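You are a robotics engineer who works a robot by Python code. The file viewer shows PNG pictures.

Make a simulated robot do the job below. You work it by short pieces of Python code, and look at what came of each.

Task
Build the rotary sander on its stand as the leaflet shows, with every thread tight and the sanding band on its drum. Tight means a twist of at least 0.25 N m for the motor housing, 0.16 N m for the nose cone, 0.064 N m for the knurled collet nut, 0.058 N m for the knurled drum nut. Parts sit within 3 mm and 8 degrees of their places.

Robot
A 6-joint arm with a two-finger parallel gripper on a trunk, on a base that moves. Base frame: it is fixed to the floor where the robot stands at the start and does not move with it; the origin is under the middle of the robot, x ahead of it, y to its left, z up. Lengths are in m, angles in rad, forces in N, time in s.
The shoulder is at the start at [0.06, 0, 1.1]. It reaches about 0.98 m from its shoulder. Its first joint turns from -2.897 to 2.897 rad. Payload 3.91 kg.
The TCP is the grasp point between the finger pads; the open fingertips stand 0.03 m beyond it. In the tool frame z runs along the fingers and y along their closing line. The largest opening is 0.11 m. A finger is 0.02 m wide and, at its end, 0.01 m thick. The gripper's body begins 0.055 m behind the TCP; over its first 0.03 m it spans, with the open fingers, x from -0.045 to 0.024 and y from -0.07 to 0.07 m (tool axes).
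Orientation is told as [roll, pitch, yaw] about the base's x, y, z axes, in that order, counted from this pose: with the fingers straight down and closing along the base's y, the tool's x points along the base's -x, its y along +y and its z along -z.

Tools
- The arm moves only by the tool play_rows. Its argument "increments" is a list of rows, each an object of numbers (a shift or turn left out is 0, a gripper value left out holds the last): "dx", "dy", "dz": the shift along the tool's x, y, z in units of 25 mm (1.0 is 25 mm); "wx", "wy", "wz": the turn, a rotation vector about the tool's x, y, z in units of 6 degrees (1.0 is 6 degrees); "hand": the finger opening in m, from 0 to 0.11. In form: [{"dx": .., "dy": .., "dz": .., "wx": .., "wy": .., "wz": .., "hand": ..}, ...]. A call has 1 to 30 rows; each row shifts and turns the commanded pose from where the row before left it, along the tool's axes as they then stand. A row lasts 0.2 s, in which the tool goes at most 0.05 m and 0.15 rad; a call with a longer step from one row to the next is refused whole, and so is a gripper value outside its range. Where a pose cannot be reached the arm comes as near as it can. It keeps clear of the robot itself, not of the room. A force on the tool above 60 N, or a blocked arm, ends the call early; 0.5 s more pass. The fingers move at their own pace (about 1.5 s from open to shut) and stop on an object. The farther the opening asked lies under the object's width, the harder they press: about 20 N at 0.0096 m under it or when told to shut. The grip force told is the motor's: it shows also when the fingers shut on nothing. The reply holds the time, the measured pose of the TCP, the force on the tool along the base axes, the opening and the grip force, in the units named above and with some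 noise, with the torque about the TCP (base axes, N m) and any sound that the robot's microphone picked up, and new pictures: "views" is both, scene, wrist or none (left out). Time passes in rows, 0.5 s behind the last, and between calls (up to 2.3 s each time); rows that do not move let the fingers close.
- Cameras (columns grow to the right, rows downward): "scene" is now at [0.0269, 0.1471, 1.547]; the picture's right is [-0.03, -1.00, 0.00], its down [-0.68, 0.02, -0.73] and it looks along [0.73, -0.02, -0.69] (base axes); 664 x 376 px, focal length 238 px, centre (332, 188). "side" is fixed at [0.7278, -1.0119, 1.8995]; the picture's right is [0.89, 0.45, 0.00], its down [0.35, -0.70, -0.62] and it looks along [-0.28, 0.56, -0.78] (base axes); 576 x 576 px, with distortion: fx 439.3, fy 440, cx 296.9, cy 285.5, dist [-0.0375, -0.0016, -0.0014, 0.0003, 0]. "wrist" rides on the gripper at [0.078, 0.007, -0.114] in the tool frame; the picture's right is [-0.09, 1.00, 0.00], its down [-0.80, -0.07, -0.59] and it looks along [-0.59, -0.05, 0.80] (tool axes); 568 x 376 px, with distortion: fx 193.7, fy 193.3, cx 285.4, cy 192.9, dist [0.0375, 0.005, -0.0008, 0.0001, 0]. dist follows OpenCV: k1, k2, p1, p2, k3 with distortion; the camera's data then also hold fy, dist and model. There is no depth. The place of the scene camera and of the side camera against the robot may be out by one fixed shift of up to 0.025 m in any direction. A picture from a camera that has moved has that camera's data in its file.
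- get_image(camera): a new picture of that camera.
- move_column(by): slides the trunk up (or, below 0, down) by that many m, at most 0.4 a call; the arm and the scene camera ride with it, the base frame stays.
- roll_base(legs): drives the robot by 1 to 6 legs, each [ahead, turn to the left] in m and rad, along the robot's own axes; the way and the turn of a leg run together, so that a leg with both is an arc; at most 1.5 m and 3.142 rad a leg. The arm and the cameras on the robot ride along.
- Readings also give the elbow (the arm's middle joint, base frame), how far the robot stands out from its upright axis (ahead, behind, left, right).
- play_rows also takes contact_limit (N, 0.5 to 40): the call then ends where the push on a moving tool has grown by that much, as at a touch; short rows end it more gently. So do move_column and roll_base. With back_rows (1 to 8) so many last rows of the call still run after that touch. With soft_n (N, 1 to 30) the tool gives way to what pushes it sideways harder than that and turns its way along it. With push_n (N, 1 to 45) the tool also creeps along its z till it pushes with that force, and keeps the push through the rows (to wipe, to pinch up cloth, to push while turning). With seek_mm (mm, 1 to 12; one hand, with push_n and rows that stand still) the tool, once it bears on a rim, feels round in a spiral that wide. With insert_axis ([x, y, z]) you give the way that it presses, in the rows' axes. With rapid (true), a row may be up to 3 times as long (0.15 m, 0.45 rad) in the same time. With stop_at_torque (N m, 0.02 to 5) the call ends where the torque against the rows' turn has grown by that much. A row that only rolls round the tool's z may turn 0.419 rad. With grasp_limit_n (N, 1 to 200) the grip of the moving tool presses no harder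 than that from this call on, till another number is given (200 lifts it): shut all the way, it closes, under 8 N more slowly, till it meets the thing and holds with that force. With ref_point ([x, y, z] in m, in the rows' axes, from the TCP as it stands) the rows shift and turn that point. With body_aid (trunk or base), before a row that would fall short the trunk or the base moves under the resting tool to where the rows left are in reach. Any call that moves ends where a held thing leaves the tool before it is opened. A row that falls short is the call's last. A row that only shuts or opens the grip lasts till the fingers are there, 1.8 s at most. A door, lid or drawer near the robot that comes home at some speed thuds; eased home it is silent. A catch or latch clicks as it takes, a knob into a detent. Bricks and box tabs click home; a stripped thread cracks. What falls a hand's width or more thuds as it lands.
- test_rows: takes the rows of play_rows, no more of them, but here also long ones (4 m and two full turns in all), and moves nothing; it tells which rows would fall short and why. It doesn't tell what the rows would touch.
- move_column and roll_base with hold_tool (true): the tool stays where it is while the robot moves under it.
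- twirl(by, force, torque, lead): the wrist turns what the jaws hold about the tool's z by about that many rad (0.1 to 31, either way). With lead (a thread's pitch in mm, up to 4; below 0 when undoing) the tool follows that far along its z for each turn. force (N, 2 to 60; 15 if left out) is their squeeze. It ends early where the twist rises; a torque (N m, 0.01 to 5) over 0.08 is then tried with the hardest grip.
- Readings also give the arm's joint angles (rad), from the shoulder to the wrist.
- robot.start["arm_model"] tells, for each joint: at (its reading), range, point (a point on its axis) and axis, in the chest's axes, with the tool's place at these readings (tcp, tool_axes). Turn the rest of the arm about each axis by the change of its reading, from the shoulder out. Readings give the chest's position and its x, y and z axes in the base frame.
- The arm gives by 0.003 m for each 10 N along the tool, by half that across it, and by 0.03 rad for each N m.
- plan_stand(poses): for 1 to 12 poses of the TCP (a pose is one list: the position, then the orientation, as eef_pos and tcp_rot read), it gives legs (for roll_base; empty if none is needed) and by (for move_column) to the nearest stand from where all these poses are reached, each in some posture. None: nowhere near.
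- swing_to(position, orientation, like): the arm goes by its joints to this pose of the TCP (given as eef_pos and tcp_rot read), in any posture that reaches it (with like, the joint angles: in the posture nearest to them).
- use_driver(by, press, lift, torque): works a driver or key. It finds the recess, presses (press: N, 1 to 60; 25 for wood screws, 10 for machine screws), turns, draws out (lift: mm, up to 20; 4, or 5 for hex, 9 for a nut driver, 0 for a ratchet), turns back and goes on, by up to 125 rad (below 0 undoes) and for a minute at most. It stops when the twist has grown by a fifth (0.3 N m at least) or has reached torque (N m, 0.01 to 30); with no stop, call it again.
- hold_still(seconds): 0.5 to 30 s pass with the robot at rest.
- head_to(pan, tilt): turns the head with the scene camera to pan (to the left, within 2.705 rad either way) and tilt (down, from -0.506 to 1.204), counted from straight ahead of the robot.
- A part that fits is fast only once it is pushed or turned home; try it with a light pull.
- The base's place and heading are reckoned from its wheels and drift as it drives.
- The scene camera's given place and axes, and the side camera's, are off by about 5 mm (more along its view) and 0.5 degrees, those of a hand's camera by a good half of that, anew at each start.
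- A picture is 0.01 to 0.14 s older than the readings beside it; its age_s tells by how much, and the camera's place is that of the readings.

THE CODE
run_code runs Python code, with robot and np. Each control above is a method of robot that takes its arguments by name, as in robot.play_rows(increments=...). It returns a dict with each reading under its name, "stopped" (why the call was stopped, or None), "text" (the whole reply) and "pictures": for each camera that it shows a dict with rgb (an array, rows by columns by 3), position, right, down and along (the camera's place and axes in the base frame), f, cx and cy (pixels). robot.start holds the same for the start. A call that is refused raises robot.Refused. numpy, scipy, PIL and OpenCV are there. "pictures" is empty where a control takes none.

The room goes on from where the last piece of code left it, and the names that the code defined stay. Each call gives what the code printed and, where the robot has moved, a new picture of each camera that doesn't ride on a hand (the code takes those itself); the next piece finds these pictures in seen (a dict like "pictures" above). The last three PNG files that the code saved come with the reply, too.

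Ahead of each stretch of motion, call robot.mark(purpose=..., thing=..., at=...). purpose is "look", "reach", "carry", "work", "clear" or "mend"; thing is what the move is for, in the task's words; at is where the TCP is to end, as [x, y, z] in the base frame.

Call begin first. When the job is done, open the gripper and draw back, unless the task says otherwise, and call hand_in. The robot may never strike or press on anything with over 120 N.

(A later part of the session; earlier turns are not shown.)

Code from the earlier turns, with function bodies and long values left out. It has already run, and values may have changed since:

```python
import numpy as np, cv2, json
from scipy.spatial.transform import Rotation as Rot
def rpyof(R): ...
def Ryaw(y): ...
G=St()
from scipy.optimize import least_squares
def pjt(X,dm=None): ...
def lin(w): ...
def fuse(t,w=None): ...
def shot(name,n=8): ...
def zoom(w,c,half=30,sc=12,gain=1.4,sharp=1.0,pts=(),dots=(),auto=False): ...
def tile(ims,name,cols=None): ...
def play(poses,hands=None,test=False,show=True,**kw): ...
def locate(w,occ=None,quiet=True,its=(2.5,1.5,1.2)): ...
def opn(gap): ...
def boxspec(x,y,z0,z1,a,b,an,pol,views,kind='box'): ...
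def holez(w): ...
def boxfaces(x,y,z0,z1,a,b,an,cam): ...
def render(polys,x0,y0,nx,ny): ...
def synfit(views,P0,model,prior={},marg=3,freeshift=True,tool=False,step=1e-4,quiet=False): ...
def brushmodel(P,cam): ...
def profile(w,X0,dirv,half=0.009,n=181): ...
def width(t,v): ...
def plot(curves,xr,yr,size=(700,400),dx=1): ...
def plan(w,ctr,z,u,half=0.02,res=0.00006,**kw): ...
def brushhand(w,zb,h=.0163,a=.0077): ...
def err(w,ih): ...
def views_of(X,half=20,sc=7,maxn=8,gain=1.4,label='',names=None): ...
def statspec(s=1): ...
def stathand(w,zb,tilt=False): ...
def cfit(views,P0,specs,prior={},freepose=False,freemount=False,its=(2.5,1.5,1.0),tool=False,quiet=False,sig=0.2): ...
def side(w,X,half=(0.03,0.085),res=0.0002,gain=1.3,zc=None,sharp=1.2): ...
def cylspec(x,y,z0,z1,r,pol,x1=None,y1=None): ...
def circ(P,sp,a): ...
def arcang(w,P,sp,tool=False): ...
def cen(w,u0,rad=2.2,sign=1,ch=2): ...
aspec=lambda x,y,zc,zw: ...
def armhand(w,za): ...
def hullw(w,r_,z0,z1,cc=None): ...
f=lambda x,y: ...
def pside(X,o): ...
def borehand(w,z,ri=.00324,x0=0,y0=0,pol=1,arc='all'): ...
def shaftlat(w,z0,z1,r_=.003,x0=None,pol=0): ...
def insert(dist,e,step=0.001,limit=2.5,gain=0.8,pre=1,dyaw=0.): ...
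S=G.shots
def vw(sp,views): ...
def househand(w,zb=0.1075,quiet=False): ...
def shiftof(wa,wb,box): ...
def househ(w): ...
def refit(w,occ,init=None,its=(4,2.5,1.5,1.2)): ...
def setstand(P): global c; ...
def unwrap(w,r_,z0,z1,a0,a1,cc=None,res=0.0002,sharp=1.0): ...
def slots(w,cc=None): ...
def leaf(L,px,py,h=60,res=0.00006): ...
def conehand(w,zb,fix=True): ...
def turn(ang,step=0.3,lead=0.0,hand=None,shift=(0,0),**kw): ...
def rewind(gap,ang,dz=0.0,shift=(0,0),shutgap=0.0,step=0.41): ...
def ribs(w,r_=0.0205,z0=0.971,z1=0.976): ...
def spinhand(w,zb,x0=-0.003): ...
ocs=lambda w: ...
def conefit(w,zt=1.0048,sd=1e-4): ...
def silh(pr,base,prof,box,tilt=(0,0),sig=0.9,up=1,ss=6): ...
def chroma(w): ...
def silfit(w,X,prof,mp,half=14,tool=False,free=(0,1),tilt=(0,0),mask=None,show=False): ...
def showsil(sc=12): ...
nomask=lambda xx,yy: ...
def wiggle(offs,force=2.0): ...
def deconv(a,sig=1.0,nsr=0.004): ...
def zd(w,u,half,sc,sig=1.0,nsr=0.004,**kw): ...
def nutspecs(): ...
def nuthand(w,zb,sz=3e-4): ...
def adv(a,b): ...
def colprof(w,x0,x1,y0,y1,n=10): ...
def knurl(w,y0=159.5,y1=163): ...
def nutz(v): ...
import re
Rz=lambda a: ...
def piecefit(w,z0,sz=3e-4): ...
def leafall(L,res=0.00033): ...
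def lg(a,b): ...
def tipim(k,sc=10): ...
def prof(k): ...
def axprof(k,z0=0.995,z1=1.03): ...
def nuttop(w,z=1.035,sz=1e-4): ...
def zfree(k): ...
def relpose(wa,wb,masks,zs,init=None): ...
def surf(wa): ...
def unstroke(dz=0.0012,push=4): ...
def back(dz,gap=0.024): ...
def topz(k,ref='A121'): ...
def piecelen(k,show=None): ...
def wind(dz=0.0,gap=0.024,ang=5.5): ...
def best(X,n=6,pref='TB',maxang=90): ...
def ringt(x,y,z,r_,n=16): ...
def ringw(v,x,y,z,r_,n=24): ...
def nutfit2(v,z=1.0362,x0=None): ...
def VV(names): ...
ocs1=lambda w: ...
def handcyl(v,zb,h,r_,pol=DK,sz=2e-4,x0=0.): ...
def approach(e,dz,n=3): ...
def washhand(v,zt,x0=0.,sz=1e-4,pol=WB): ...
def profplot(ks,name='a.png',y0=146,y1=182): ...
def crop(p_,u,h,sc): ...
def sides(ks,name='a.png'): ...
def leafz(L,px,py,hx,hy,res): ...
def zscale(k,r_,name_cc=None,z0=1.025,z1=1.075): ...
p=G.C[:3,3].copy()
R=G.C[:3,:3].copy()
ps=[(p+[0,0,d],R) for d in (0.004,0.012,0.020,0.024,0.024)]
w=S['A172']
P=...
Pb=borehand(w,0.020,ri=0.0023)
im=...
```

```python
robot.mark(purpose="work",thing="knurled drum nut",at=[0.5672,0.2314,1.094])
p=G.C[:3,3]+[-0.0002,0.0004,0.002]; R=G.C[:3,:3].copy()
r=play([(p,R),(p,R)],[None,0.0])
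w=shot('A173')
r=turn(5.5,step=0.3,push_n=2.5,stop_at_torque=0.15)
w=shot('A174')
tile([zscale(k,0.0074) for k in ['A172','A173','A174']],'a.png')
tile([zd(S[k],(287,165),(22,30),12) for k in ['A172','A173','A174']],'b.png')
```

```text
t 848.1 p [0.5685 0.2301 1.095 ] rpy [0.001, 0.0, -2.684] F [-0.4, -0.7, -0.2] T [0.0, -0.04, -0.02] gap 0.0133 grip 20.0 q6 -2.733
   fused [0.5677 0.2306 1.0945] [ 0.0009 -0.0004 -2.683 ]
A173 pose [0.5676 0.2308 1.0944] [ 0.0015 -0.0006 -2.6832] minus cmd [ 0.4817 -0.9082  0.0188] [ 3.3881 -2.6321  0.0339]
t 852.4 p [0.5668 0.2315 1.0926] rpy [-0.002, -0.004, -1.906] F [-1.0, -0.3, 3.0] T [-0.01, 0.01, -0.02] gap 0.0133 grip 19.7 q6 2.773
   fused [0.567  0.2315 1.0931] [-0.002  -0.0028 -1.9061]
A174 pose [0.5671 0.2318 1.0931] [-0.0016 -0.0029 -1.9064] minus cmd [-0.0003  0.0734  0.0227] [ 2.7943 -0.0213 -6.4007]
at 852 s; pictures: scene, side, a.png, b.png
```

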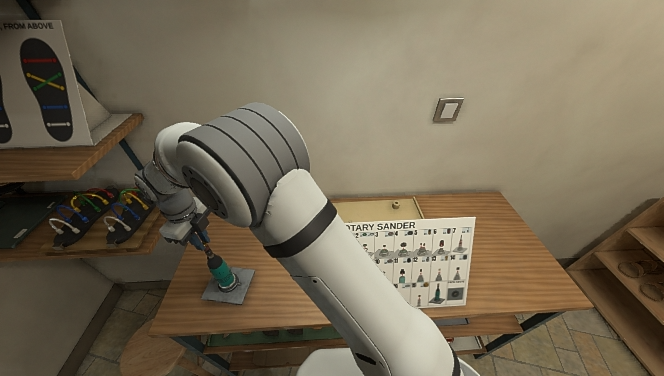

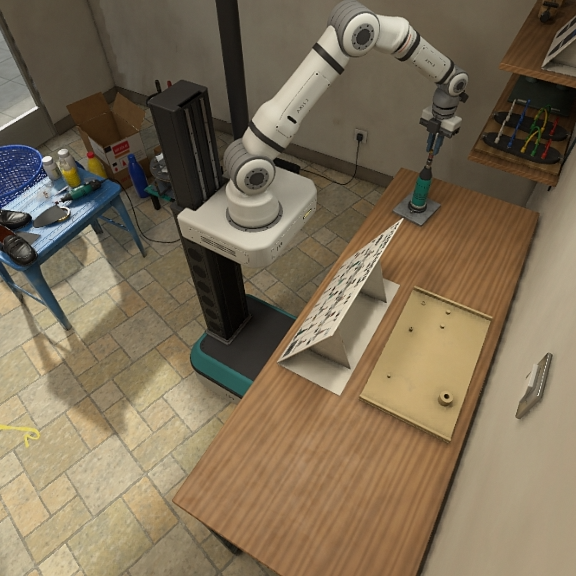

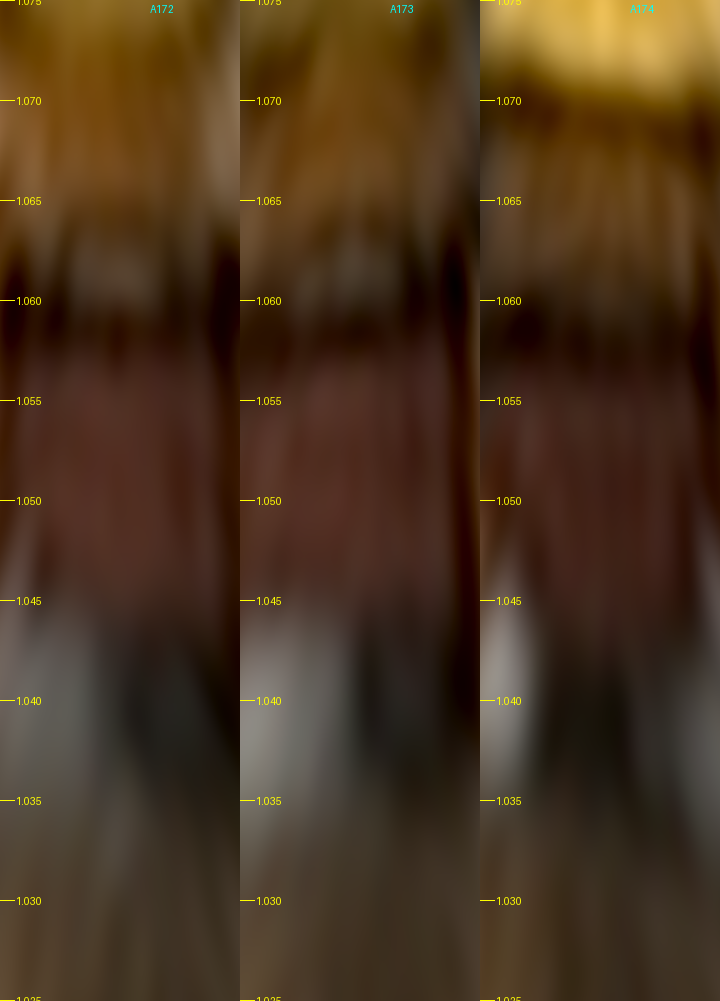

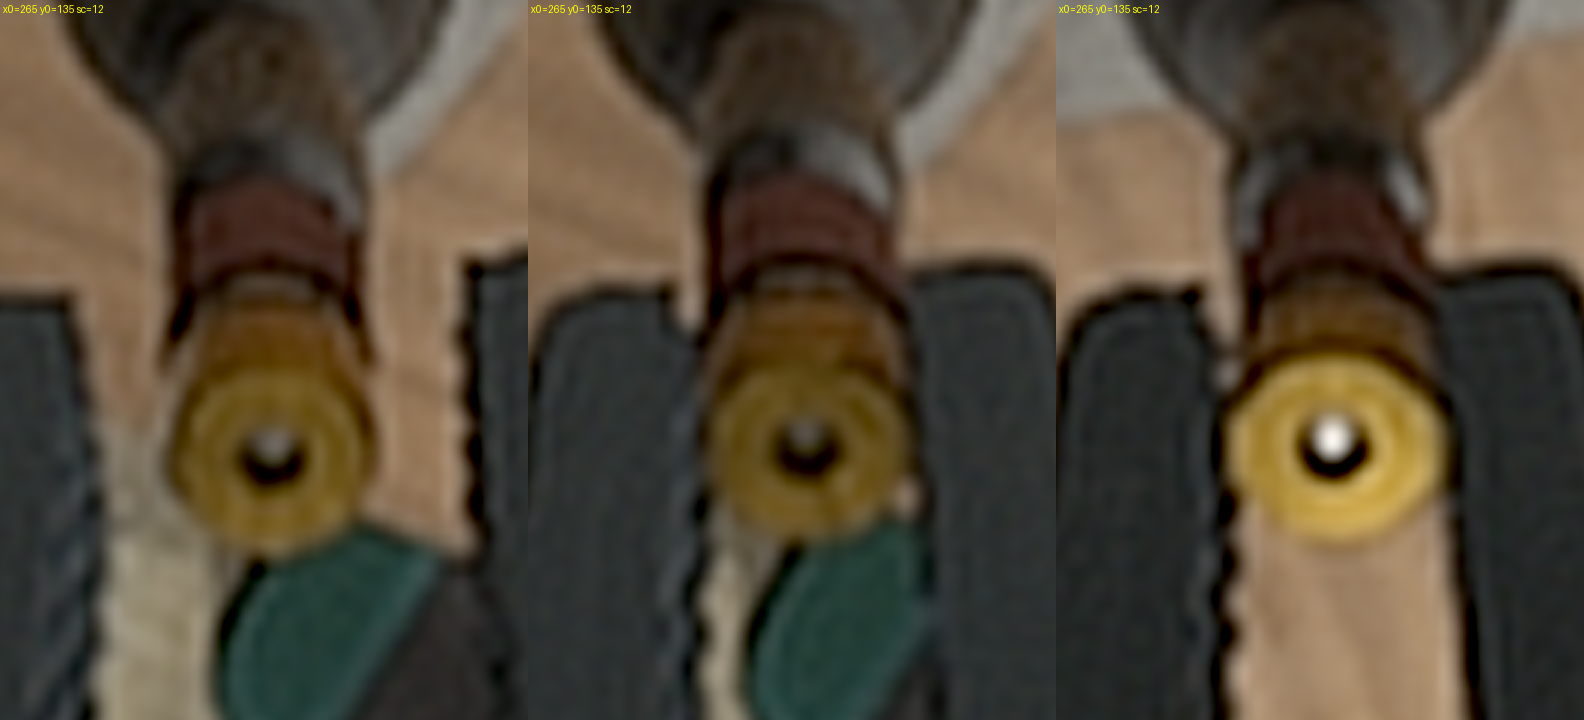

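```python
r=wind(0.001); w=shot('A175'); print(G.r['finger_gap'],G.r['wrist_force'])
r=turn(5.5,step=0.3,push_n=2.5,stop_at_torque=0.15)
w=shot('A176')
tile([zscale(k,0.0074) for k in ['A173','A175','A174','A176']],'a.png')
tile([zd(S[k],(287,165),(18,30),11) for k in ['A173','A175','A174','A176']],'b.png')
```

```text
A175 pose [0.5673 0.2313 1.0931] [ 0.0055 -0.0025 -2.6867] minus cmd [ 0.1773 -0.4537 -0.9295] [-1.038  -2.7368 -3.4542]
0.013 [0.3, -0.7, 0.2]
t 860.8 p [0.5671 0.2314 1.0918] rpy [0.003, -0.003, -1.905] F [-0.6, -0.3, 0.3] T [-0.02, 0.02, -0.03] gap 0.013 grip 19.7 q6 2.775
   fused [0.5669 0.2313 1.0922] [ 0.0014 -0.0031 -1.9053]
A176 pose [0.5668 0.2314 1.0921] [ 0.0015 -0.0032 -1.9052] minus cmd [-0.3026 -0.2647 -1.105 ] [ 1.4665 -2.8628 -5.2207]
at 861 s; pictures: scene, side, a.png, b.png
```

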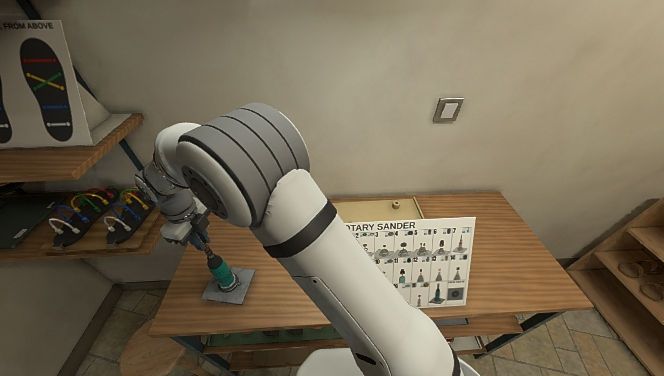

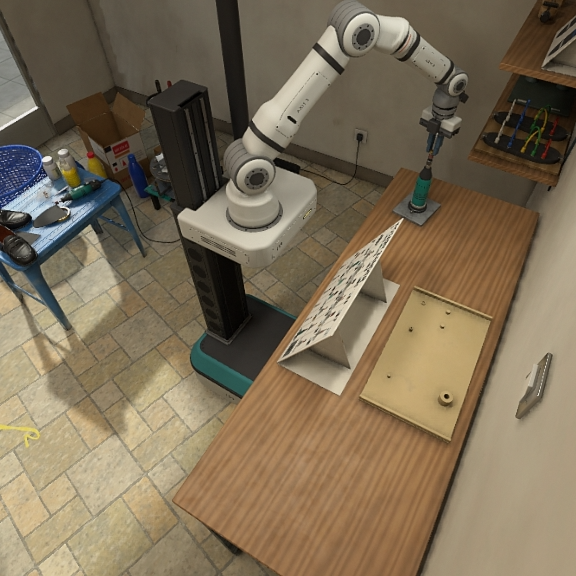

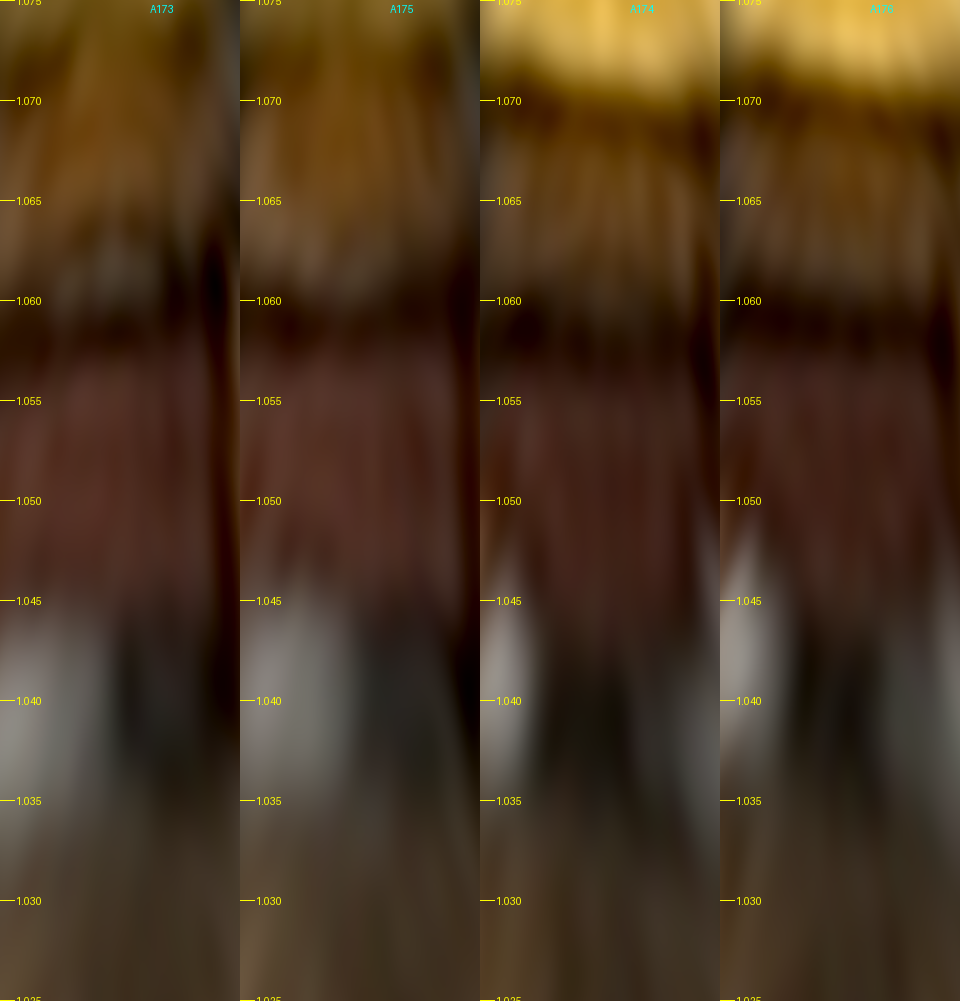

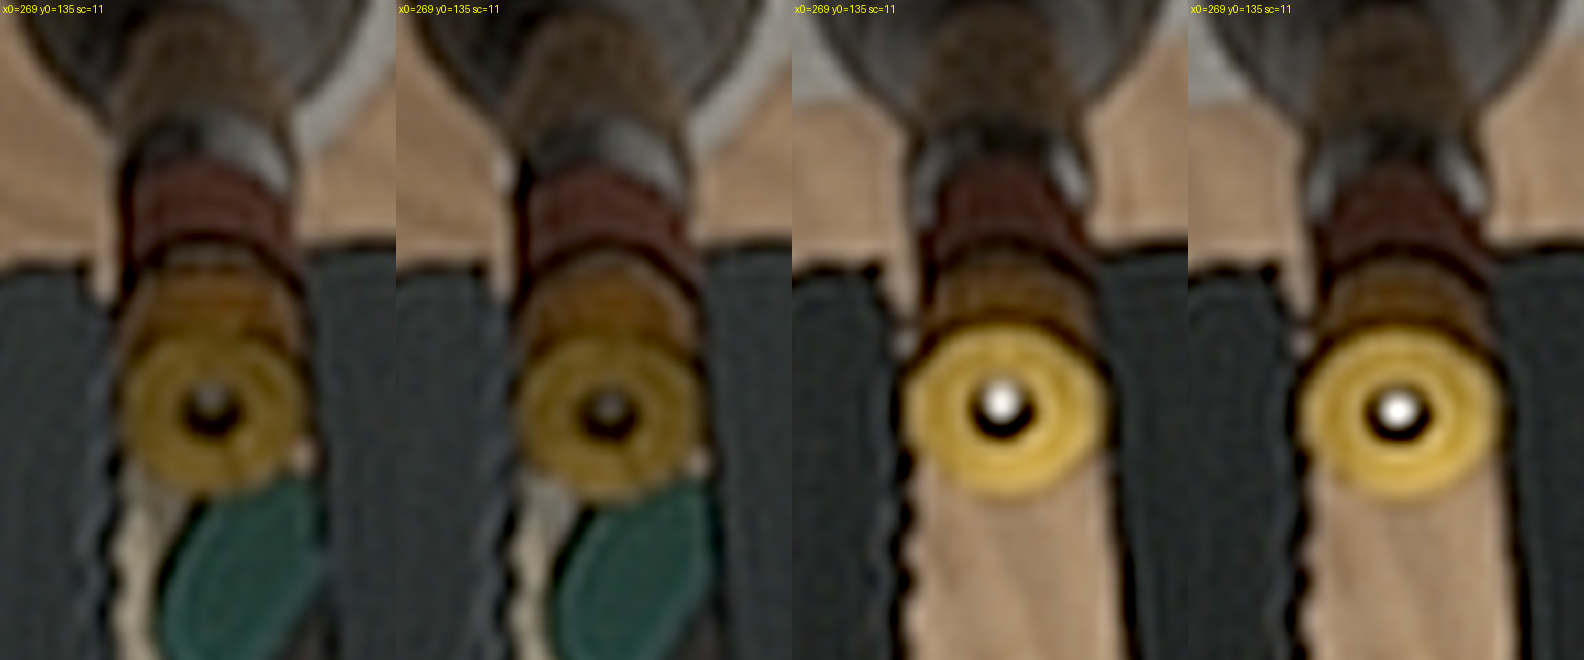

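```python
r=wind(0.0008); w=shot('A177'); print(G.r['finger_gap'],G.r['wrist_force'])
r=turn(5.5,step=0.3,push_n=2.5,stop_at_torque=0.15)
w=shot('A178')
tile([zscale(k,0.0074) for k in ['A175','A177','A176','A178']],'a.png')
tile([zd(S[k],(287,165),(18,30),11) for k in ['A175','A177','A176','A178']],'b.png')
```

```text
A177 pose [0.5678 0.2316 1.0921] [-0.0007  0.0018 -2.6862] minus cmd [ 0.6286 -0.1014 -1.9099] [ 6.4093 -3.8474 -2.9837]
0.0131 [0.1, -0.1, -0.5]
t 869.5 p [0.5671 0.2321 1.0916] rpy [0.0, -0.002, -1.908] F [-0.3, -0.3, 2.9] T [0.04, 0.04, -0.02] gap 0.013 grip 19.7 q6 2.779
   fused [0.5673 0.2318 1.0919] [-0.0008 -0.0009 -1.9105]
A178 pose [0.5675 0.2319 1.0916] [-0.0004 -0.0014 -1.9108] minus cmd [ 0.3671  0.1584 -1.9475] [  3.8156  -1.6603 -10.8055]
at 870 s; pictures: scene, side, a.png, b.png
```

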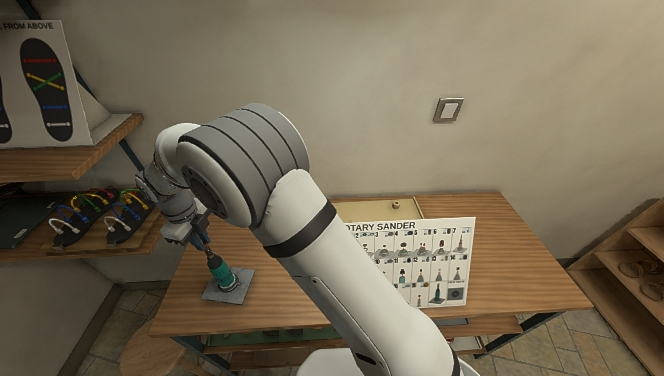

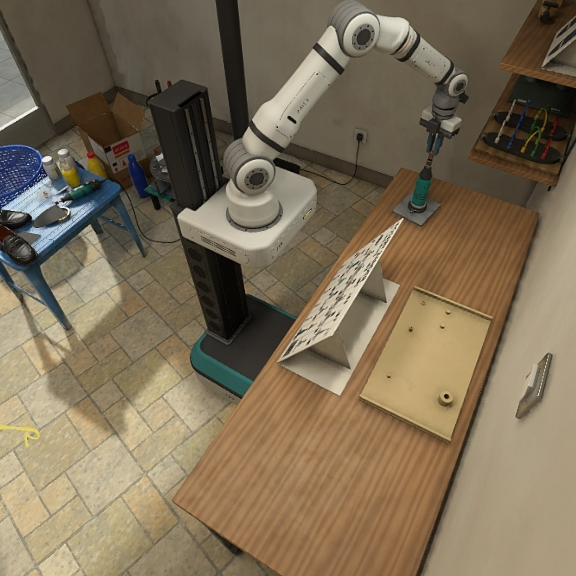

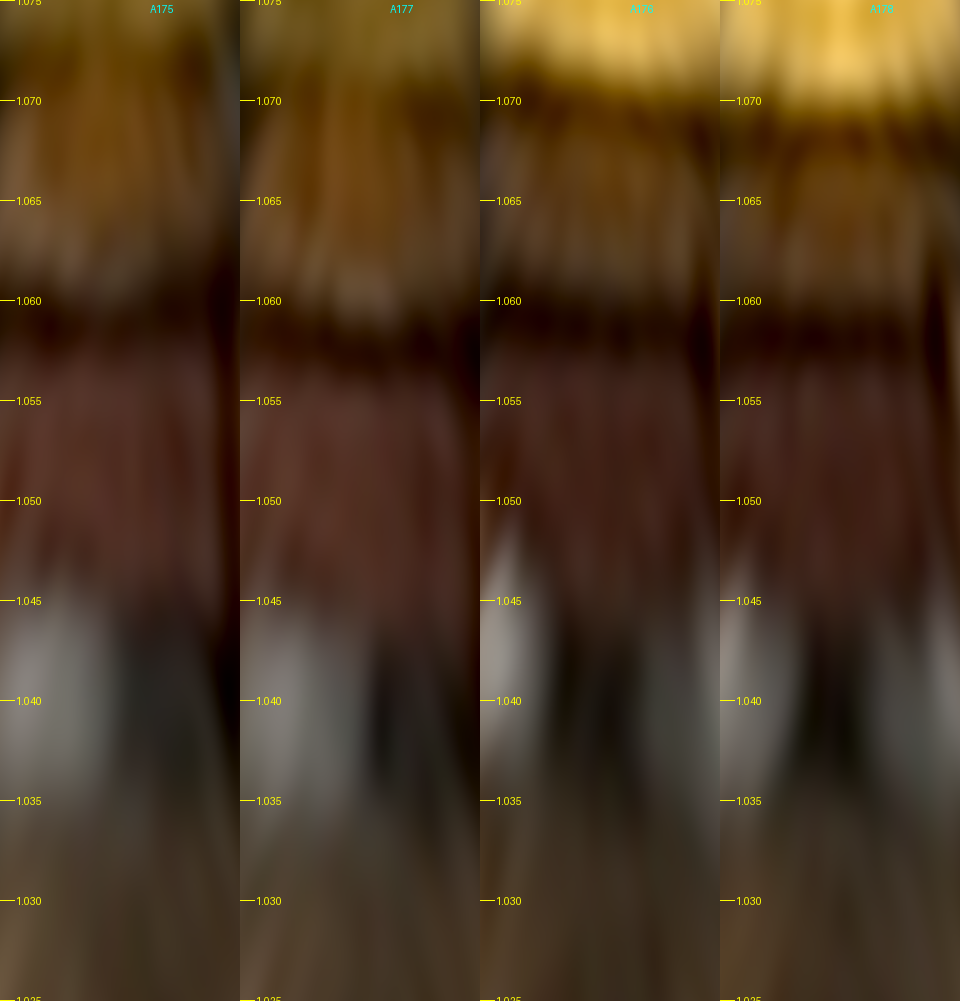

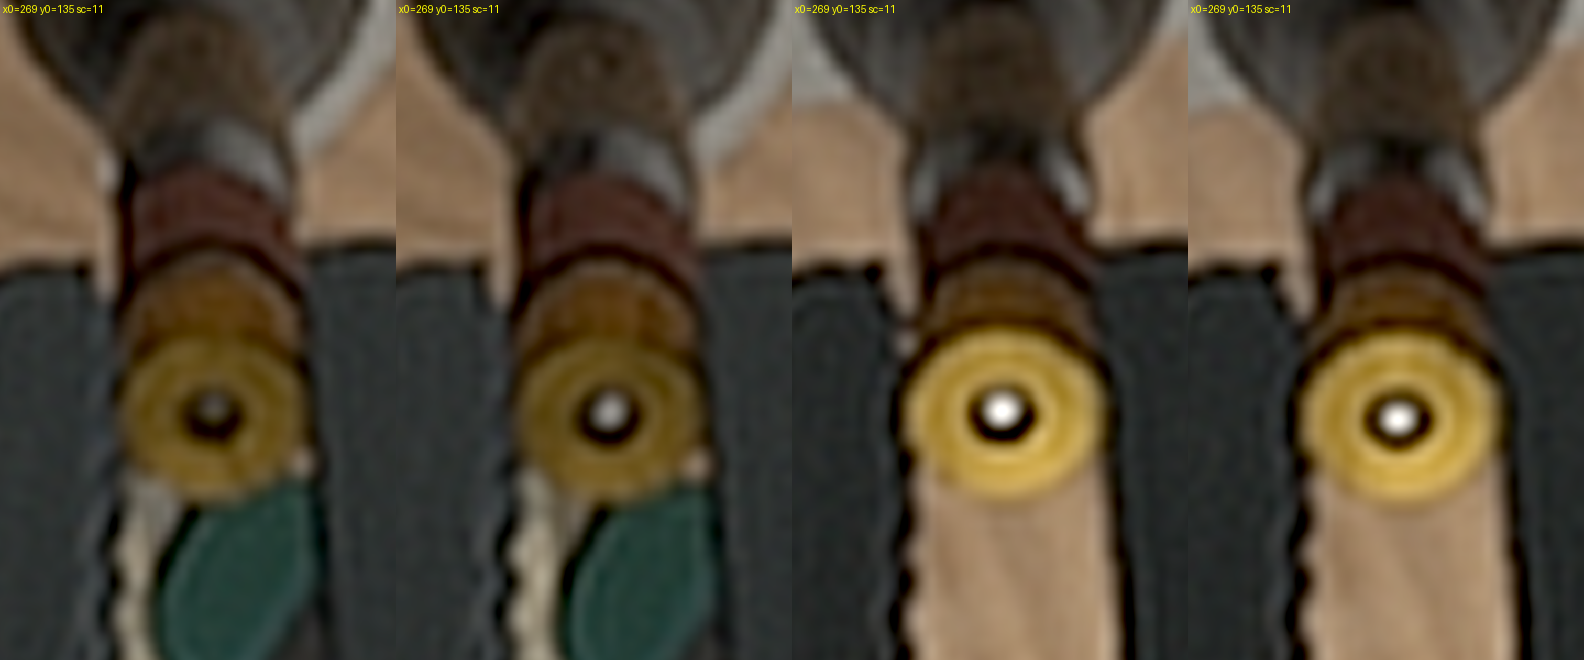

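```python
from scipy.ndimage import gaussian_filter
def roddepth(k,show=False):
    w=S[k]; a=w['rgbf'].astype(float)
    x0,y0=275,160; sub=a[y0:y0+26,x0:x0+26]; yy,xx=np.mgrid[0:26,0:26]
    # model: top face (level f), dark bore, bright rod, blurred
    u0=pjt(np.array([[0,0,0.021]]))[0]-[x0,y0]
    ss=6; Y,X=(np.mgrid[0:26*ss,0:26*ss]+.5)/ss-.5
    def model(q):
        cx,cy,rb,dx,dy,rr,sg,asp=q
        sm=lambda d:np.clip(d*ss+.5,0,1)
        B=sm(rb-np.hypot(X-cx,(Y-cy)/asp)); Rr=sm(rr-np.hypot(X-cx-dx,(Y-cy-dy)/asp))*B
        f=lambda M:gaussian_filter(M,sg*ss).reshape(26,ss,26,ss).mean((1,3))
        return f(B),f(Rr)
    def res(q):
        B,Rr=model(q); m=np.hypot(xx-cx0,yy-cy0)<5.2
        A=np.c_[np.ones(m.sum()),B[m],Rr[m],(xx[m]-cx0)*(1-B[m]),(yy[m]-cy0)*(1-B[m])]; out=[]
        for ch in range(3):
            co=np.linalg.lstsq(A,sub[...,ch][m],rcond=None)[0]; out.append(A@co-sub[...,ch][m])
        return np.r_[np.concatenate(out),(q[2]-2.55)*200,(q[5]-1.7)*200,(q[7]-1)*2000]
    b=gaussian_filter(sub[...,2],0.8); m0=np.hypot(xx-u0[0],yy-u0[1])<3.5; i=np.argmax(b*m0); cx0,cy0=xx.ravel()[i],yy.ravel()[i]+0.3
    s=least_squares(res,[cx0,cy0,2.55,0,-0.3,1.7,0.9,1.0],diff_step=1e-3,x_scale=0.1)
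    cx0,cy0=s.x[:2]; s=least_squares(res,s.x,x_scale=0.1,diff_step=1e-3)
    q=s.x; print(k,'centre',(q[:2]+[x0,y0]).round(2),'rb',q[2].round(2),'rod off',q[3:5].round(3),'rr',q[5].round(2),'sg',q[6].round(2),'rms',np.sqrt(np.mean(s.fun**2)).round(1),' depth mm',round(-q[4]/0.66,2))
for k in ['A172','A173','A174','A175','A176','A177','A178']: roddepth(k)
```

```text
A172 centre [287.15 172.38] rb 2.55 rod off [ 0.044 -0.748] rr 1.7 sg 1.3 rms 1.6  depth mm 1.13
A173 centre [287.66 171.58] rb 2.55 rod off [-0.07  -0.785] rr 1.7 sg 1.37 rms 1.8  depth mm 1.19
A174 centre [287.62 171.58] rb 2.59 rod off [-0.028 -0.52 ] rr 1.72 sg 1.16 rms 3.5  depth mm 0.79
A175 centre [287.84 170.85] rb 2.55 rod off [-0.311  2.393] rr 1.7 sg 2.21 rms 3.2  depth mm -3.63
A176 centre [287.66 172.03] rb 2.54 rod off [-0.035 -0.278] rr 1.72 sg 1.11 rms 5.0  depth mm 0.42
A177 centre [287.83 172.25] rb 2.56 rod off [ 0.061 -0.331] rr 1.7 sg 1.11 rms 3.0  depth mm 0.5
A178 centre [287.69 172.58] rb 2.57 rod off [-0.048 -0.079] rr 1.71 sg 0.98 rms 6.9  depth mm 0.12
at 870 s; pictures: none, as the robot has not moved
```

```python
r=wind(0.0012); w=shot('A179'); print(G.r['finger_gap'],G.r['wrist_force'])
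r=turn(5.5,step=0.3,push_n=2.5,stop_at_torque=0.15)
w=shot('A180')
for k in ['A179','A180']: roddepth(k)
tile([zscale(k,0.0074) for k in ['A177','A179','A178','A180']],'a.png')
tile([zd(S[k],(287,165),(18,30),11) for k in ['A177','A179','A178','A180']],'b.png')
```

```text
A179 pose [0.5674 0.232  1.0914] [ 0.005   0.0025 -2.685 ] minus cmd [ 0.2961  0.3007 -3.4259] [ 1.6063 -6.9316 -1.8483]
0.0134 [-0.5, 0.8, 0.0]
t 877.9 p [0.5676 0.2324 1.0913] rpy [-0.001, -0.005, -1.914] F [-0.2, 0.0, 3.0] T [0.01, 0.04, 0.02] gap 0.0134 grip 20.2 q6 2.779
   fused [0.5674 0.2319 1.0912] [-0.0018 -0.0038 -1.9129]
A180 pose [0.5675 0.2324 1.0912] [-0.0016 -0.0039 -1.9128] minus cmd [ 0.3997  0.7182 -3.171 ] [  1.8624   0.2789 -12.7709]
A179 centre [287.94 172.54] rb 2.55 rod off [ 0.058 -0.212] rr 1.7 sg 1.01 rms 3.8  depth mm 0.32
A180 centre [287.72 172.83] rb 2.56 rod off [-0.03  -0.077] rr 1.7 sg 1.0 rms 8.0  depth mm 0.12
at 878 s; pictures: scene, side, a.png, b.png
```

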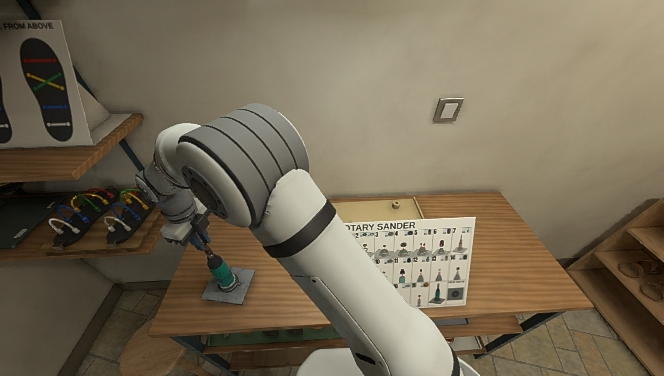

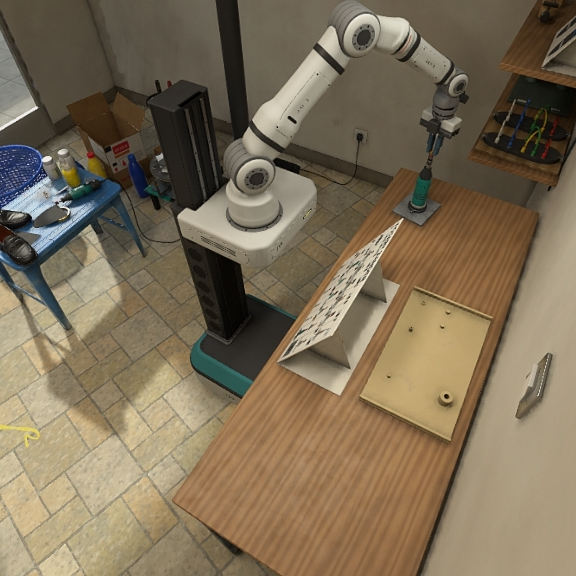

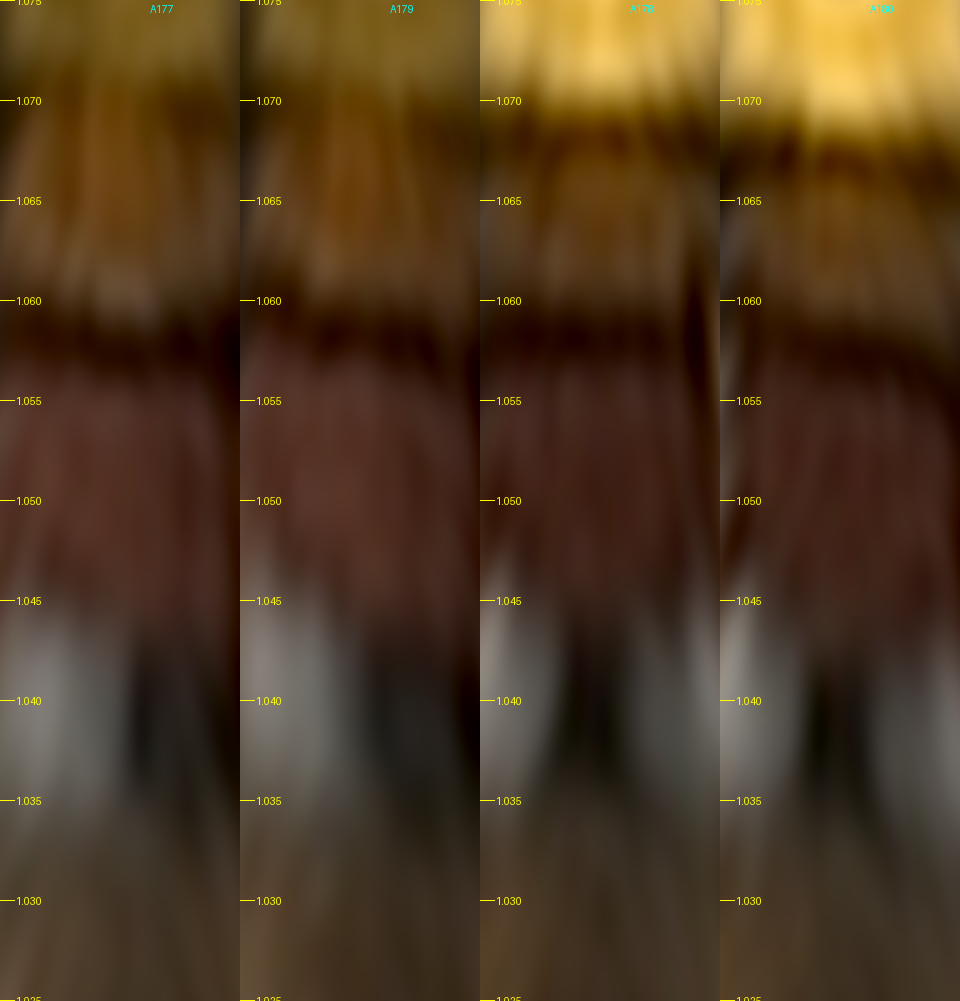

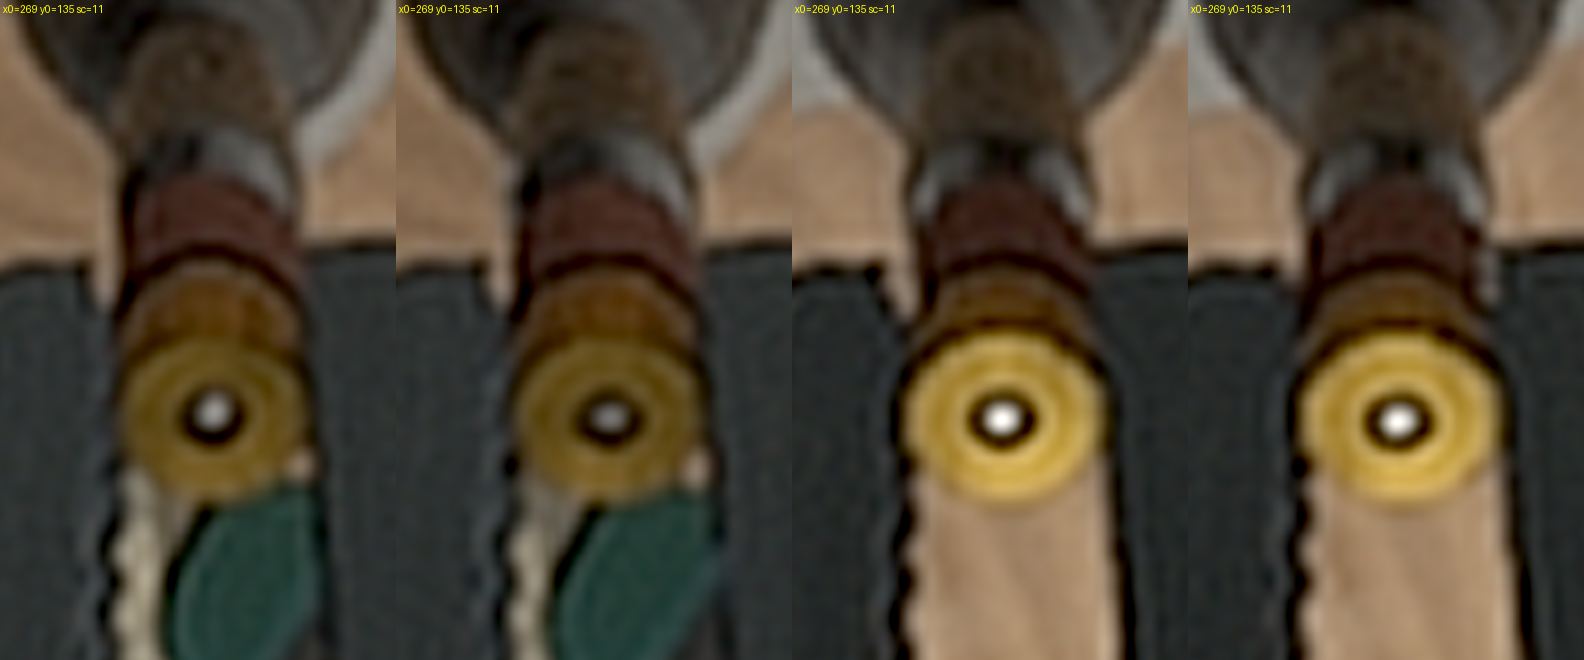

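```python
idx=[i for i,t in enumerate(G.log) if (lambda m: m and float(m.group(1))>25)(re.search(r'wrist_force: \[[^,]+, [^,]+, ([-\d.]+)\]',t))]
print(idx)
i1=[i for i in idx if i>200]
def lg2(a,b):
    for i in range(a,min(b,len(G.log))):
        t=G.log[i]; p_,R_=fuse(t)
        ls=[l for l in t.split('\n') if l.startswith(('time','wrist_force','ft_torque','finger_gap')) or re.search('heard|stopped',l)]
        print(i,p_,(Rot.from_matrix(R_@Ryaw(rpyof(R_)[2]).T).as_rotvec()*1e3).round(0)[:2],round(rpyof(R_)[2],3),' | '.join(ls)[:230])
lg2(i1[0]-4,i1[-1]+4)
```

```text
[17, 173, 177, 211, 212, 213, 242, 246, 247]
207 [0.5654 0.2314 1.0486] [ 2. -5.] -0.096 time: 609.1 | wrist_force: [0.0, -0.6, 10.4] | ft_torque: [0.01, -0.05, 0.02] | finger_gap: 0.0159
208 [0.5657 0.2318 1.0498] [-1. -1.] -0.094 time: 610.0 | wrist_force: [0.6, 0.6, 0.5] | ft_torque: [-0.02, 0.04, 0.01] | finger_gap: 0.0159
209 [0.5656 0.2322 1.0683] [ 2. -3.] 0.461 time: 612.1 | wrist_force: [0.3, 0.6, 0.2] | ft_torque: [-0.02, -0.03, 0.0] | finger_gap: 0.0248
210 [0.5668 0.2323 1.0658] [ 2. -3.] 0.459 time: 614.8 | wrist_force: [0.1, 0.5, 1.7] | ft_torque: [-0.02, 0.0, 0.02] | finger_gap: 0.0059 | stopped in row 9: the force on the tool changed by as much as was asked; the commanded pose now lies on the row's line, as far along
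211 [0.5671 0.2311 1.0637] [ 10. -11.] 0.46 time: 617.0 | wrist_force: [0.3, 0.0, 31.5] | ft_torque: [0.02, 0.01, 0.0] | finger_gap: 0.0059
212 [0.5675 0.2312 1.0641] [ 12. -11.] 0.692 time: 618.5 | wrist_force: [-1.2, -1.3, 32.6] | ft_torque: [0.01, -0.02, 0.04] | finger_gap: 0.0059
213 [0.5671 0.2311 1.0638] [ 11. -13.] 1.254 time: 620.5 | wrist_force: [0.1, -0.3, 36.0] | ft_torque: [0.03, -0.01, 0.0] | finger_gap: 0.0059
214 [0.5674 0.2315 1.0651] [-1.  1.] -2.675 time: 623.4 | wrist_force: [0.2, -0.2, 6.0] | ft_torque: [-0.02, 0.02, -0.02] | finger_gap: 0.0059
215 [0.5666 0.2328 1.0474] [-2. -0.] -1.891 time: 627.2 | wrist_force: [-0.1, -0.1, -0.2] | ft_torque: [-0.03, 0.01, -0.02] | finger_gap: 0.0248
216 [0.5666 0.2328 1.0474] [-2. -1.] -1.889 time: 628.0 | wrist_force: [0.3, 0.3, 0.2] | ft_torque: [0.03, 0.01, -0.01] | finger_gap: 0.0162
217 [0.5654 0.2327 1.0477] [-1. -2.] -2.669 time: 632.3 | wrist_force: [0.8, -0.2, 5.2] | ft_torque: [-0.02, 0.0, 0.0] | finger_gap: 0.0162
218 [0.5661 0.2326 1.0475] [-2.  2.] -1.899 time: 635.7 | wrist_force: [0.4, -0.3, 1.0] | ft_torque: [-0.01, -0.02, 0.01] | finger_gap: 0.0244
219 [0.5665 0.2324 1.0474] [-1.  2.] -1.89 time: 636.4 | wrist_force: [-0.6, -0.3, 0.5] | ft_torque: [-0.03, 0.01, 0.02] | finger_gap: 0.0164
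220 [0.5659 0.2328 1.0482] [ 1. -6.] -2.667 time: 640.7 | wrist_force: [0.1, -0.7, 5.0] | ft_torque: [-0.03, 0.03, -0.01] | finger_gap: 0.0164
221 [0.5672 0.2325 1.0466] [ 1. -1.] -1.893 time: 644.1 | wrist_force: [1.1, 0.1, -0.7] | ft_torque: [0.01, 0.0, 0.03] | finger_gap: 0.0244
222 [0.5666 0.2315 1.0472] [ 1. -1.] -1.893 time: 644.6 | wrist_force: [-0.5, 0.4, 1.4] | ft_torque: [-0.03, 0.01, 0.0] | finger_gap: 0.0162
223 [0.5668 0.232  1.0476] [0. 1.] -2.669 time: 648.9 | wrist_force: [0.3, -0.7, 4.8] | ft_torque: [-0.01, 0.02, -0.05] | finger_gap: 0.0161
224 [0.5656 0.2325 1.0491] [-2.  1.] -1.888 time: 652.4 | wrist_force: [-0.2, -0.1, 1.1] | ft_torque: [0.03, 0.0, 0.0] | finger_gap: 0.0244
225 [0.5663 0.232  1.049 ] [-1. -0.] -1.892 time: 653.1 | wrist_force: [-0.1, 0.5, 0.4] | ft_torque: [0.02, -0.04, 0.02] | finger_gap: 0.0158
226 [0.5654 0.2321 1.0491] [ 1. -1.] -2.665 time: 657.4 | wrist_force: [0.5, 0.3, 4.6] | ft_torque: [-0.01, -0.03, 0.0] | finger_gap: 0.0158 | heard: snap
227 [0.5665 0.233  1.0504] [-0.  2.] -1.889 time: 660.8 | wrist_force: [-0.7, 0.0, 0.4] | ft_torque: [0.02, -0.03, -0.02] | finger_gap: 0.0242
228 [0.5663 0.2319 1.0487] [-0. -3.] -2.669 time: 664.7 | wrist_force: [0.2, 0.1, -1.0] | ft_torque: [0.0, 0.01, 0.01] | finger_gap: 0.016
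229 [0.5655 0.2327 1.0483] [ 2. -2.] -1.888 time: 669.0 | wrist_force: [-0.2, 0.0, 2.9] | ft_torque: [0.02, 0.03, 0.02] | finger_gap: 0.016
230 [0.5661 0.2324 1.0479] [-1.  0.] -2.672 time: 673.0 | wrist_force: [-0.2, 0.0, -0.5] | ft_torque: [0.03, -0.01, 0.05] | finger_gap: 0.0164
231 [0.5661 0.2327 1.0468] [-1. -2.] -1.894 time: 677.3 | wrist_force: [0.1, 0.9, 3.1] | ft_torque: [0.01, -0.02, -0.01] | finger_gap: 0.0164
232 [0.5664 0.2324 1.0479] [-5.  2.] -2.672 time: 681.3 | wrist_force: [-0.8, -0.4, 1.0] | ft_torque: [0.02, 0.01, -0.01] | finger_gap: 0.0165
233 [0.5665 0.2323 1.0477] [ 3. -2.] -1.9 time: 685.6 | wrist_force: [-0.1, -0.6, 2.2] | ft_torque: [0.0, 0.01, 0.03] | finger_gap: 0.0165
234 [0.5656 0.2334 1.0484] [-5.  0.] -2.674 time: 689.8 | wrist_force: [0.1, -0.2, 0.9] | ft_torque: [0.0, 0.02, 0.01] | finger_gap: 0.0164
235 [0.5666 0.233  1.0474] [-2. -1.] -1.897 time: 694.1 | wrist_force: [0.8, 0.6, 3.9] | ft_torque: [0.01, -0.02, 0.02] | finger_gap: 0.0162
236 [0.5662 0.2333 1.0686] [-6.  1.] -2.671 time: 697.9 | wrist_force: [-0.2, 1.1, -0.9] | ft_torque: [-0.04, -0.01, 0.01] | finger_gap: 0.0067
237 [0.5668 0.2318 1.0641] [-6.  0.] -2.677 time: 699.9 | wrist_force: [0.0, 0.2, 0.7] | ft_torque: [0.01, -0.01, 0.0] | finger_gap: 0.0067 | stopped in row 7: the force on the tool changed by as much as was asked; the commanded pose now lies on the row's line, as far along
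238 [0.5687 0.23   1.0651] [ 3. -7.] 0.11 time: 704.0 | wrist_force: [0.9, -4.0, 18.2] | ft_torque: [-0.04, -0.01, 0.02] | finger_gap: 0.0067
239 [0.5673 0.2327 1.0658] [ 2. -3.] 0.111 time: 705.3 | wrist_force: [0.5, -0.7, 2.1] | ft_torque: [-0.02, -0.01, 0.01] | finger_gap: 0.0065
240 [0.5671 0.2317 1.069 ] [ 2. -3.] 0.111 time: 706.0 | wrist_force: [-0.5, 0.7, -0.3] | ft_torque: [-0.03, 0.03, 0.02] | finger_gap: 0.0106
241 [0.5663 0.2333 1.0652] [-11.  13.] 0.111 time: 707.9 | wrist_force: [0.0, 0.7, -0.1] | ft_torque: [0.03, -0.01, 0.0] | finger_gap: 0.0106 | stopped in row 7: the force on the tool changed by as much as was asked; the commanded pose now lies on the row's line, as far alon
242 [0.5673 0.2334 1.0644] [0. 1.] 0.109 time: 710.5 | wrist_force: [0.4, 0.8, 43.7] | ft_torque: [-0.06, -0.04, -0.01] | finger_gap: 0.0107
243 [0.5688 0.2357 1.0655] [-2. -3.] -0.2 time: 713.5 | wrist_force: [0.8, 0.1, 5.4] | ft_torque: [-0.02, 0.05, 0.03] | finger_gap: 0.0098 | stopped in row 7: the torque grew by the amount asked; the commanded pose is now the measured one
244 [0.5681 0.2335 1.0659] [-12.  19.] -0.198 time: 714.4 | wrist_force: [0.1, -0.4, 0.6] | ft_torque: [0.01, 0.02, 0.02] | finger_gap: 0.0099
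245 [0.5671 0.2317 1.0655] [-11.  18.] -0.198 time: 715.3 | wrist_force: [0.7, 0.6, 1.1] | ft_torque: [-0.02, 0.02, 0.0] | finger_gap: 0.0099
246 [0.5673 0.2327 1.0652] [5. 5.] -0.199 time: 717.8 | wrist_force: [-0.3, 0.2, 44.2] | ft_torque: [0.05, -0.04, 0.0] | finger_gap: 0.0099
247 [0.567  0.2335 1.0655] [5. 1.] -0.392 time: 718.8 | wrist_force: [-0.2, 0.3, 43.5] | ft_torque: [0.0, 0.0, 0.01] | finger_gap: 0.0098
248 [0.5688 0.2339 1.0655] [ 7. -4.] -0.443 time: 719.9 | wrist_force: [1.8, 1.3, 4.8] | ft_torque: [-0.05, -0.05, 0.02] | finger_gap: 0.0097 | stopped in row 3: the torque grew by the amount asked; the commanded pose is now the measured one
249 [ 0.7027 -0.2764  0.9059] [-3. -1.] -1.781 time: 724.1 | wrist_force: [0.2, -0.9, 0.5] | ft_torque: [0.0, -0.01, 0.03] | finger_gap: 0.018
250 [ 0.7048 -0.2773  0.8833] [-4.  1.] -1.78 time: 725.7 | wrist_force: [0.7, 0.5, 0.0] | ft_torque: [0.03, 0.02, 0.01] | finger_gap: 0.018
at 878 s; pictures: none, as the robot has not moved
```

```python
robot.mark(purpose="reach",thing="knurled drum nut",at=[0.5672,0.2318,1.104])
G.C[2,3]=1.0903
p=G.C[:3,3].copy(); R=G.C[:3,:3].copy(); p1=np.array([0.5671,0.2317,1.1045])
Rt=Rot.from_rotvec([-0.011,0.013,0]).as_matrix()
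ps=[(p,R),(p+(p1-p)*0.4,Rot.from_rotvec([-0.0055,0.0065,0]).as_matrix()@R@Rz(-0.14)),(p1,Rt@R@Rz(-0.28))]; hs=[0.024]*3
for i in range(7):
    ps.append((p1,Rt@R@Rz(-0.28-0.405*(i+1)))); hs.append(0.024 if i<2 else 0.007)
ps+= [ps[-1]]*2; hs+=[0.007]*2
r=play(ps,hs,test=True)
w=shot('A181'); locate(w,ocs1(w)); print(w['T'][0],'err',err(w,(0,0,0.034)))
Pb=borehand(w,0.034,ri=0.0023)
im=zd(w,(287,160),(26,30),14,dots=ringt(Pb['x'],Pb['y'],Pb['z'],Pb['ri'],12),pts=ringt(0,0,0.034,0.0067,32)+ringt(0,0,0.034,0,1)); tile([im,zscale('A181',0.0074)],'a.png')
```

```text
t 881.0 p [0.5675 0.2327 1.1048] rpy [0.009, 0.018, 1.204] F [0.32, -0.05, 0.29] T [-0.02, 0.0, -0.03] gap 0.0068 grip 0.0 q6 -0.342
   fused [0.5676 0.2315 1.1046] [0.009  0.0173 1.2051]
A181 pose [0.5677 0.2318 1.1048] [0.009  0.0172 1.205 ] minus cmd [0.5839 0.1243 0.2723] [  2.9793  -1.0497 -10.1201]
located n 113 dT [ 0.3615  0.1711  0.812   0.2783 -0.727  -0.2973]
[0.568  0.232  1.1056] err (array([0.0002, 0.0003]), np.float64(1.0715902829027726))
fit n 4 mad px 0.094 x=1.00(0.32) y=0.62(0.51) ri=2.49(0.26)
at 881 s; pictures: scene, side, a.png
```

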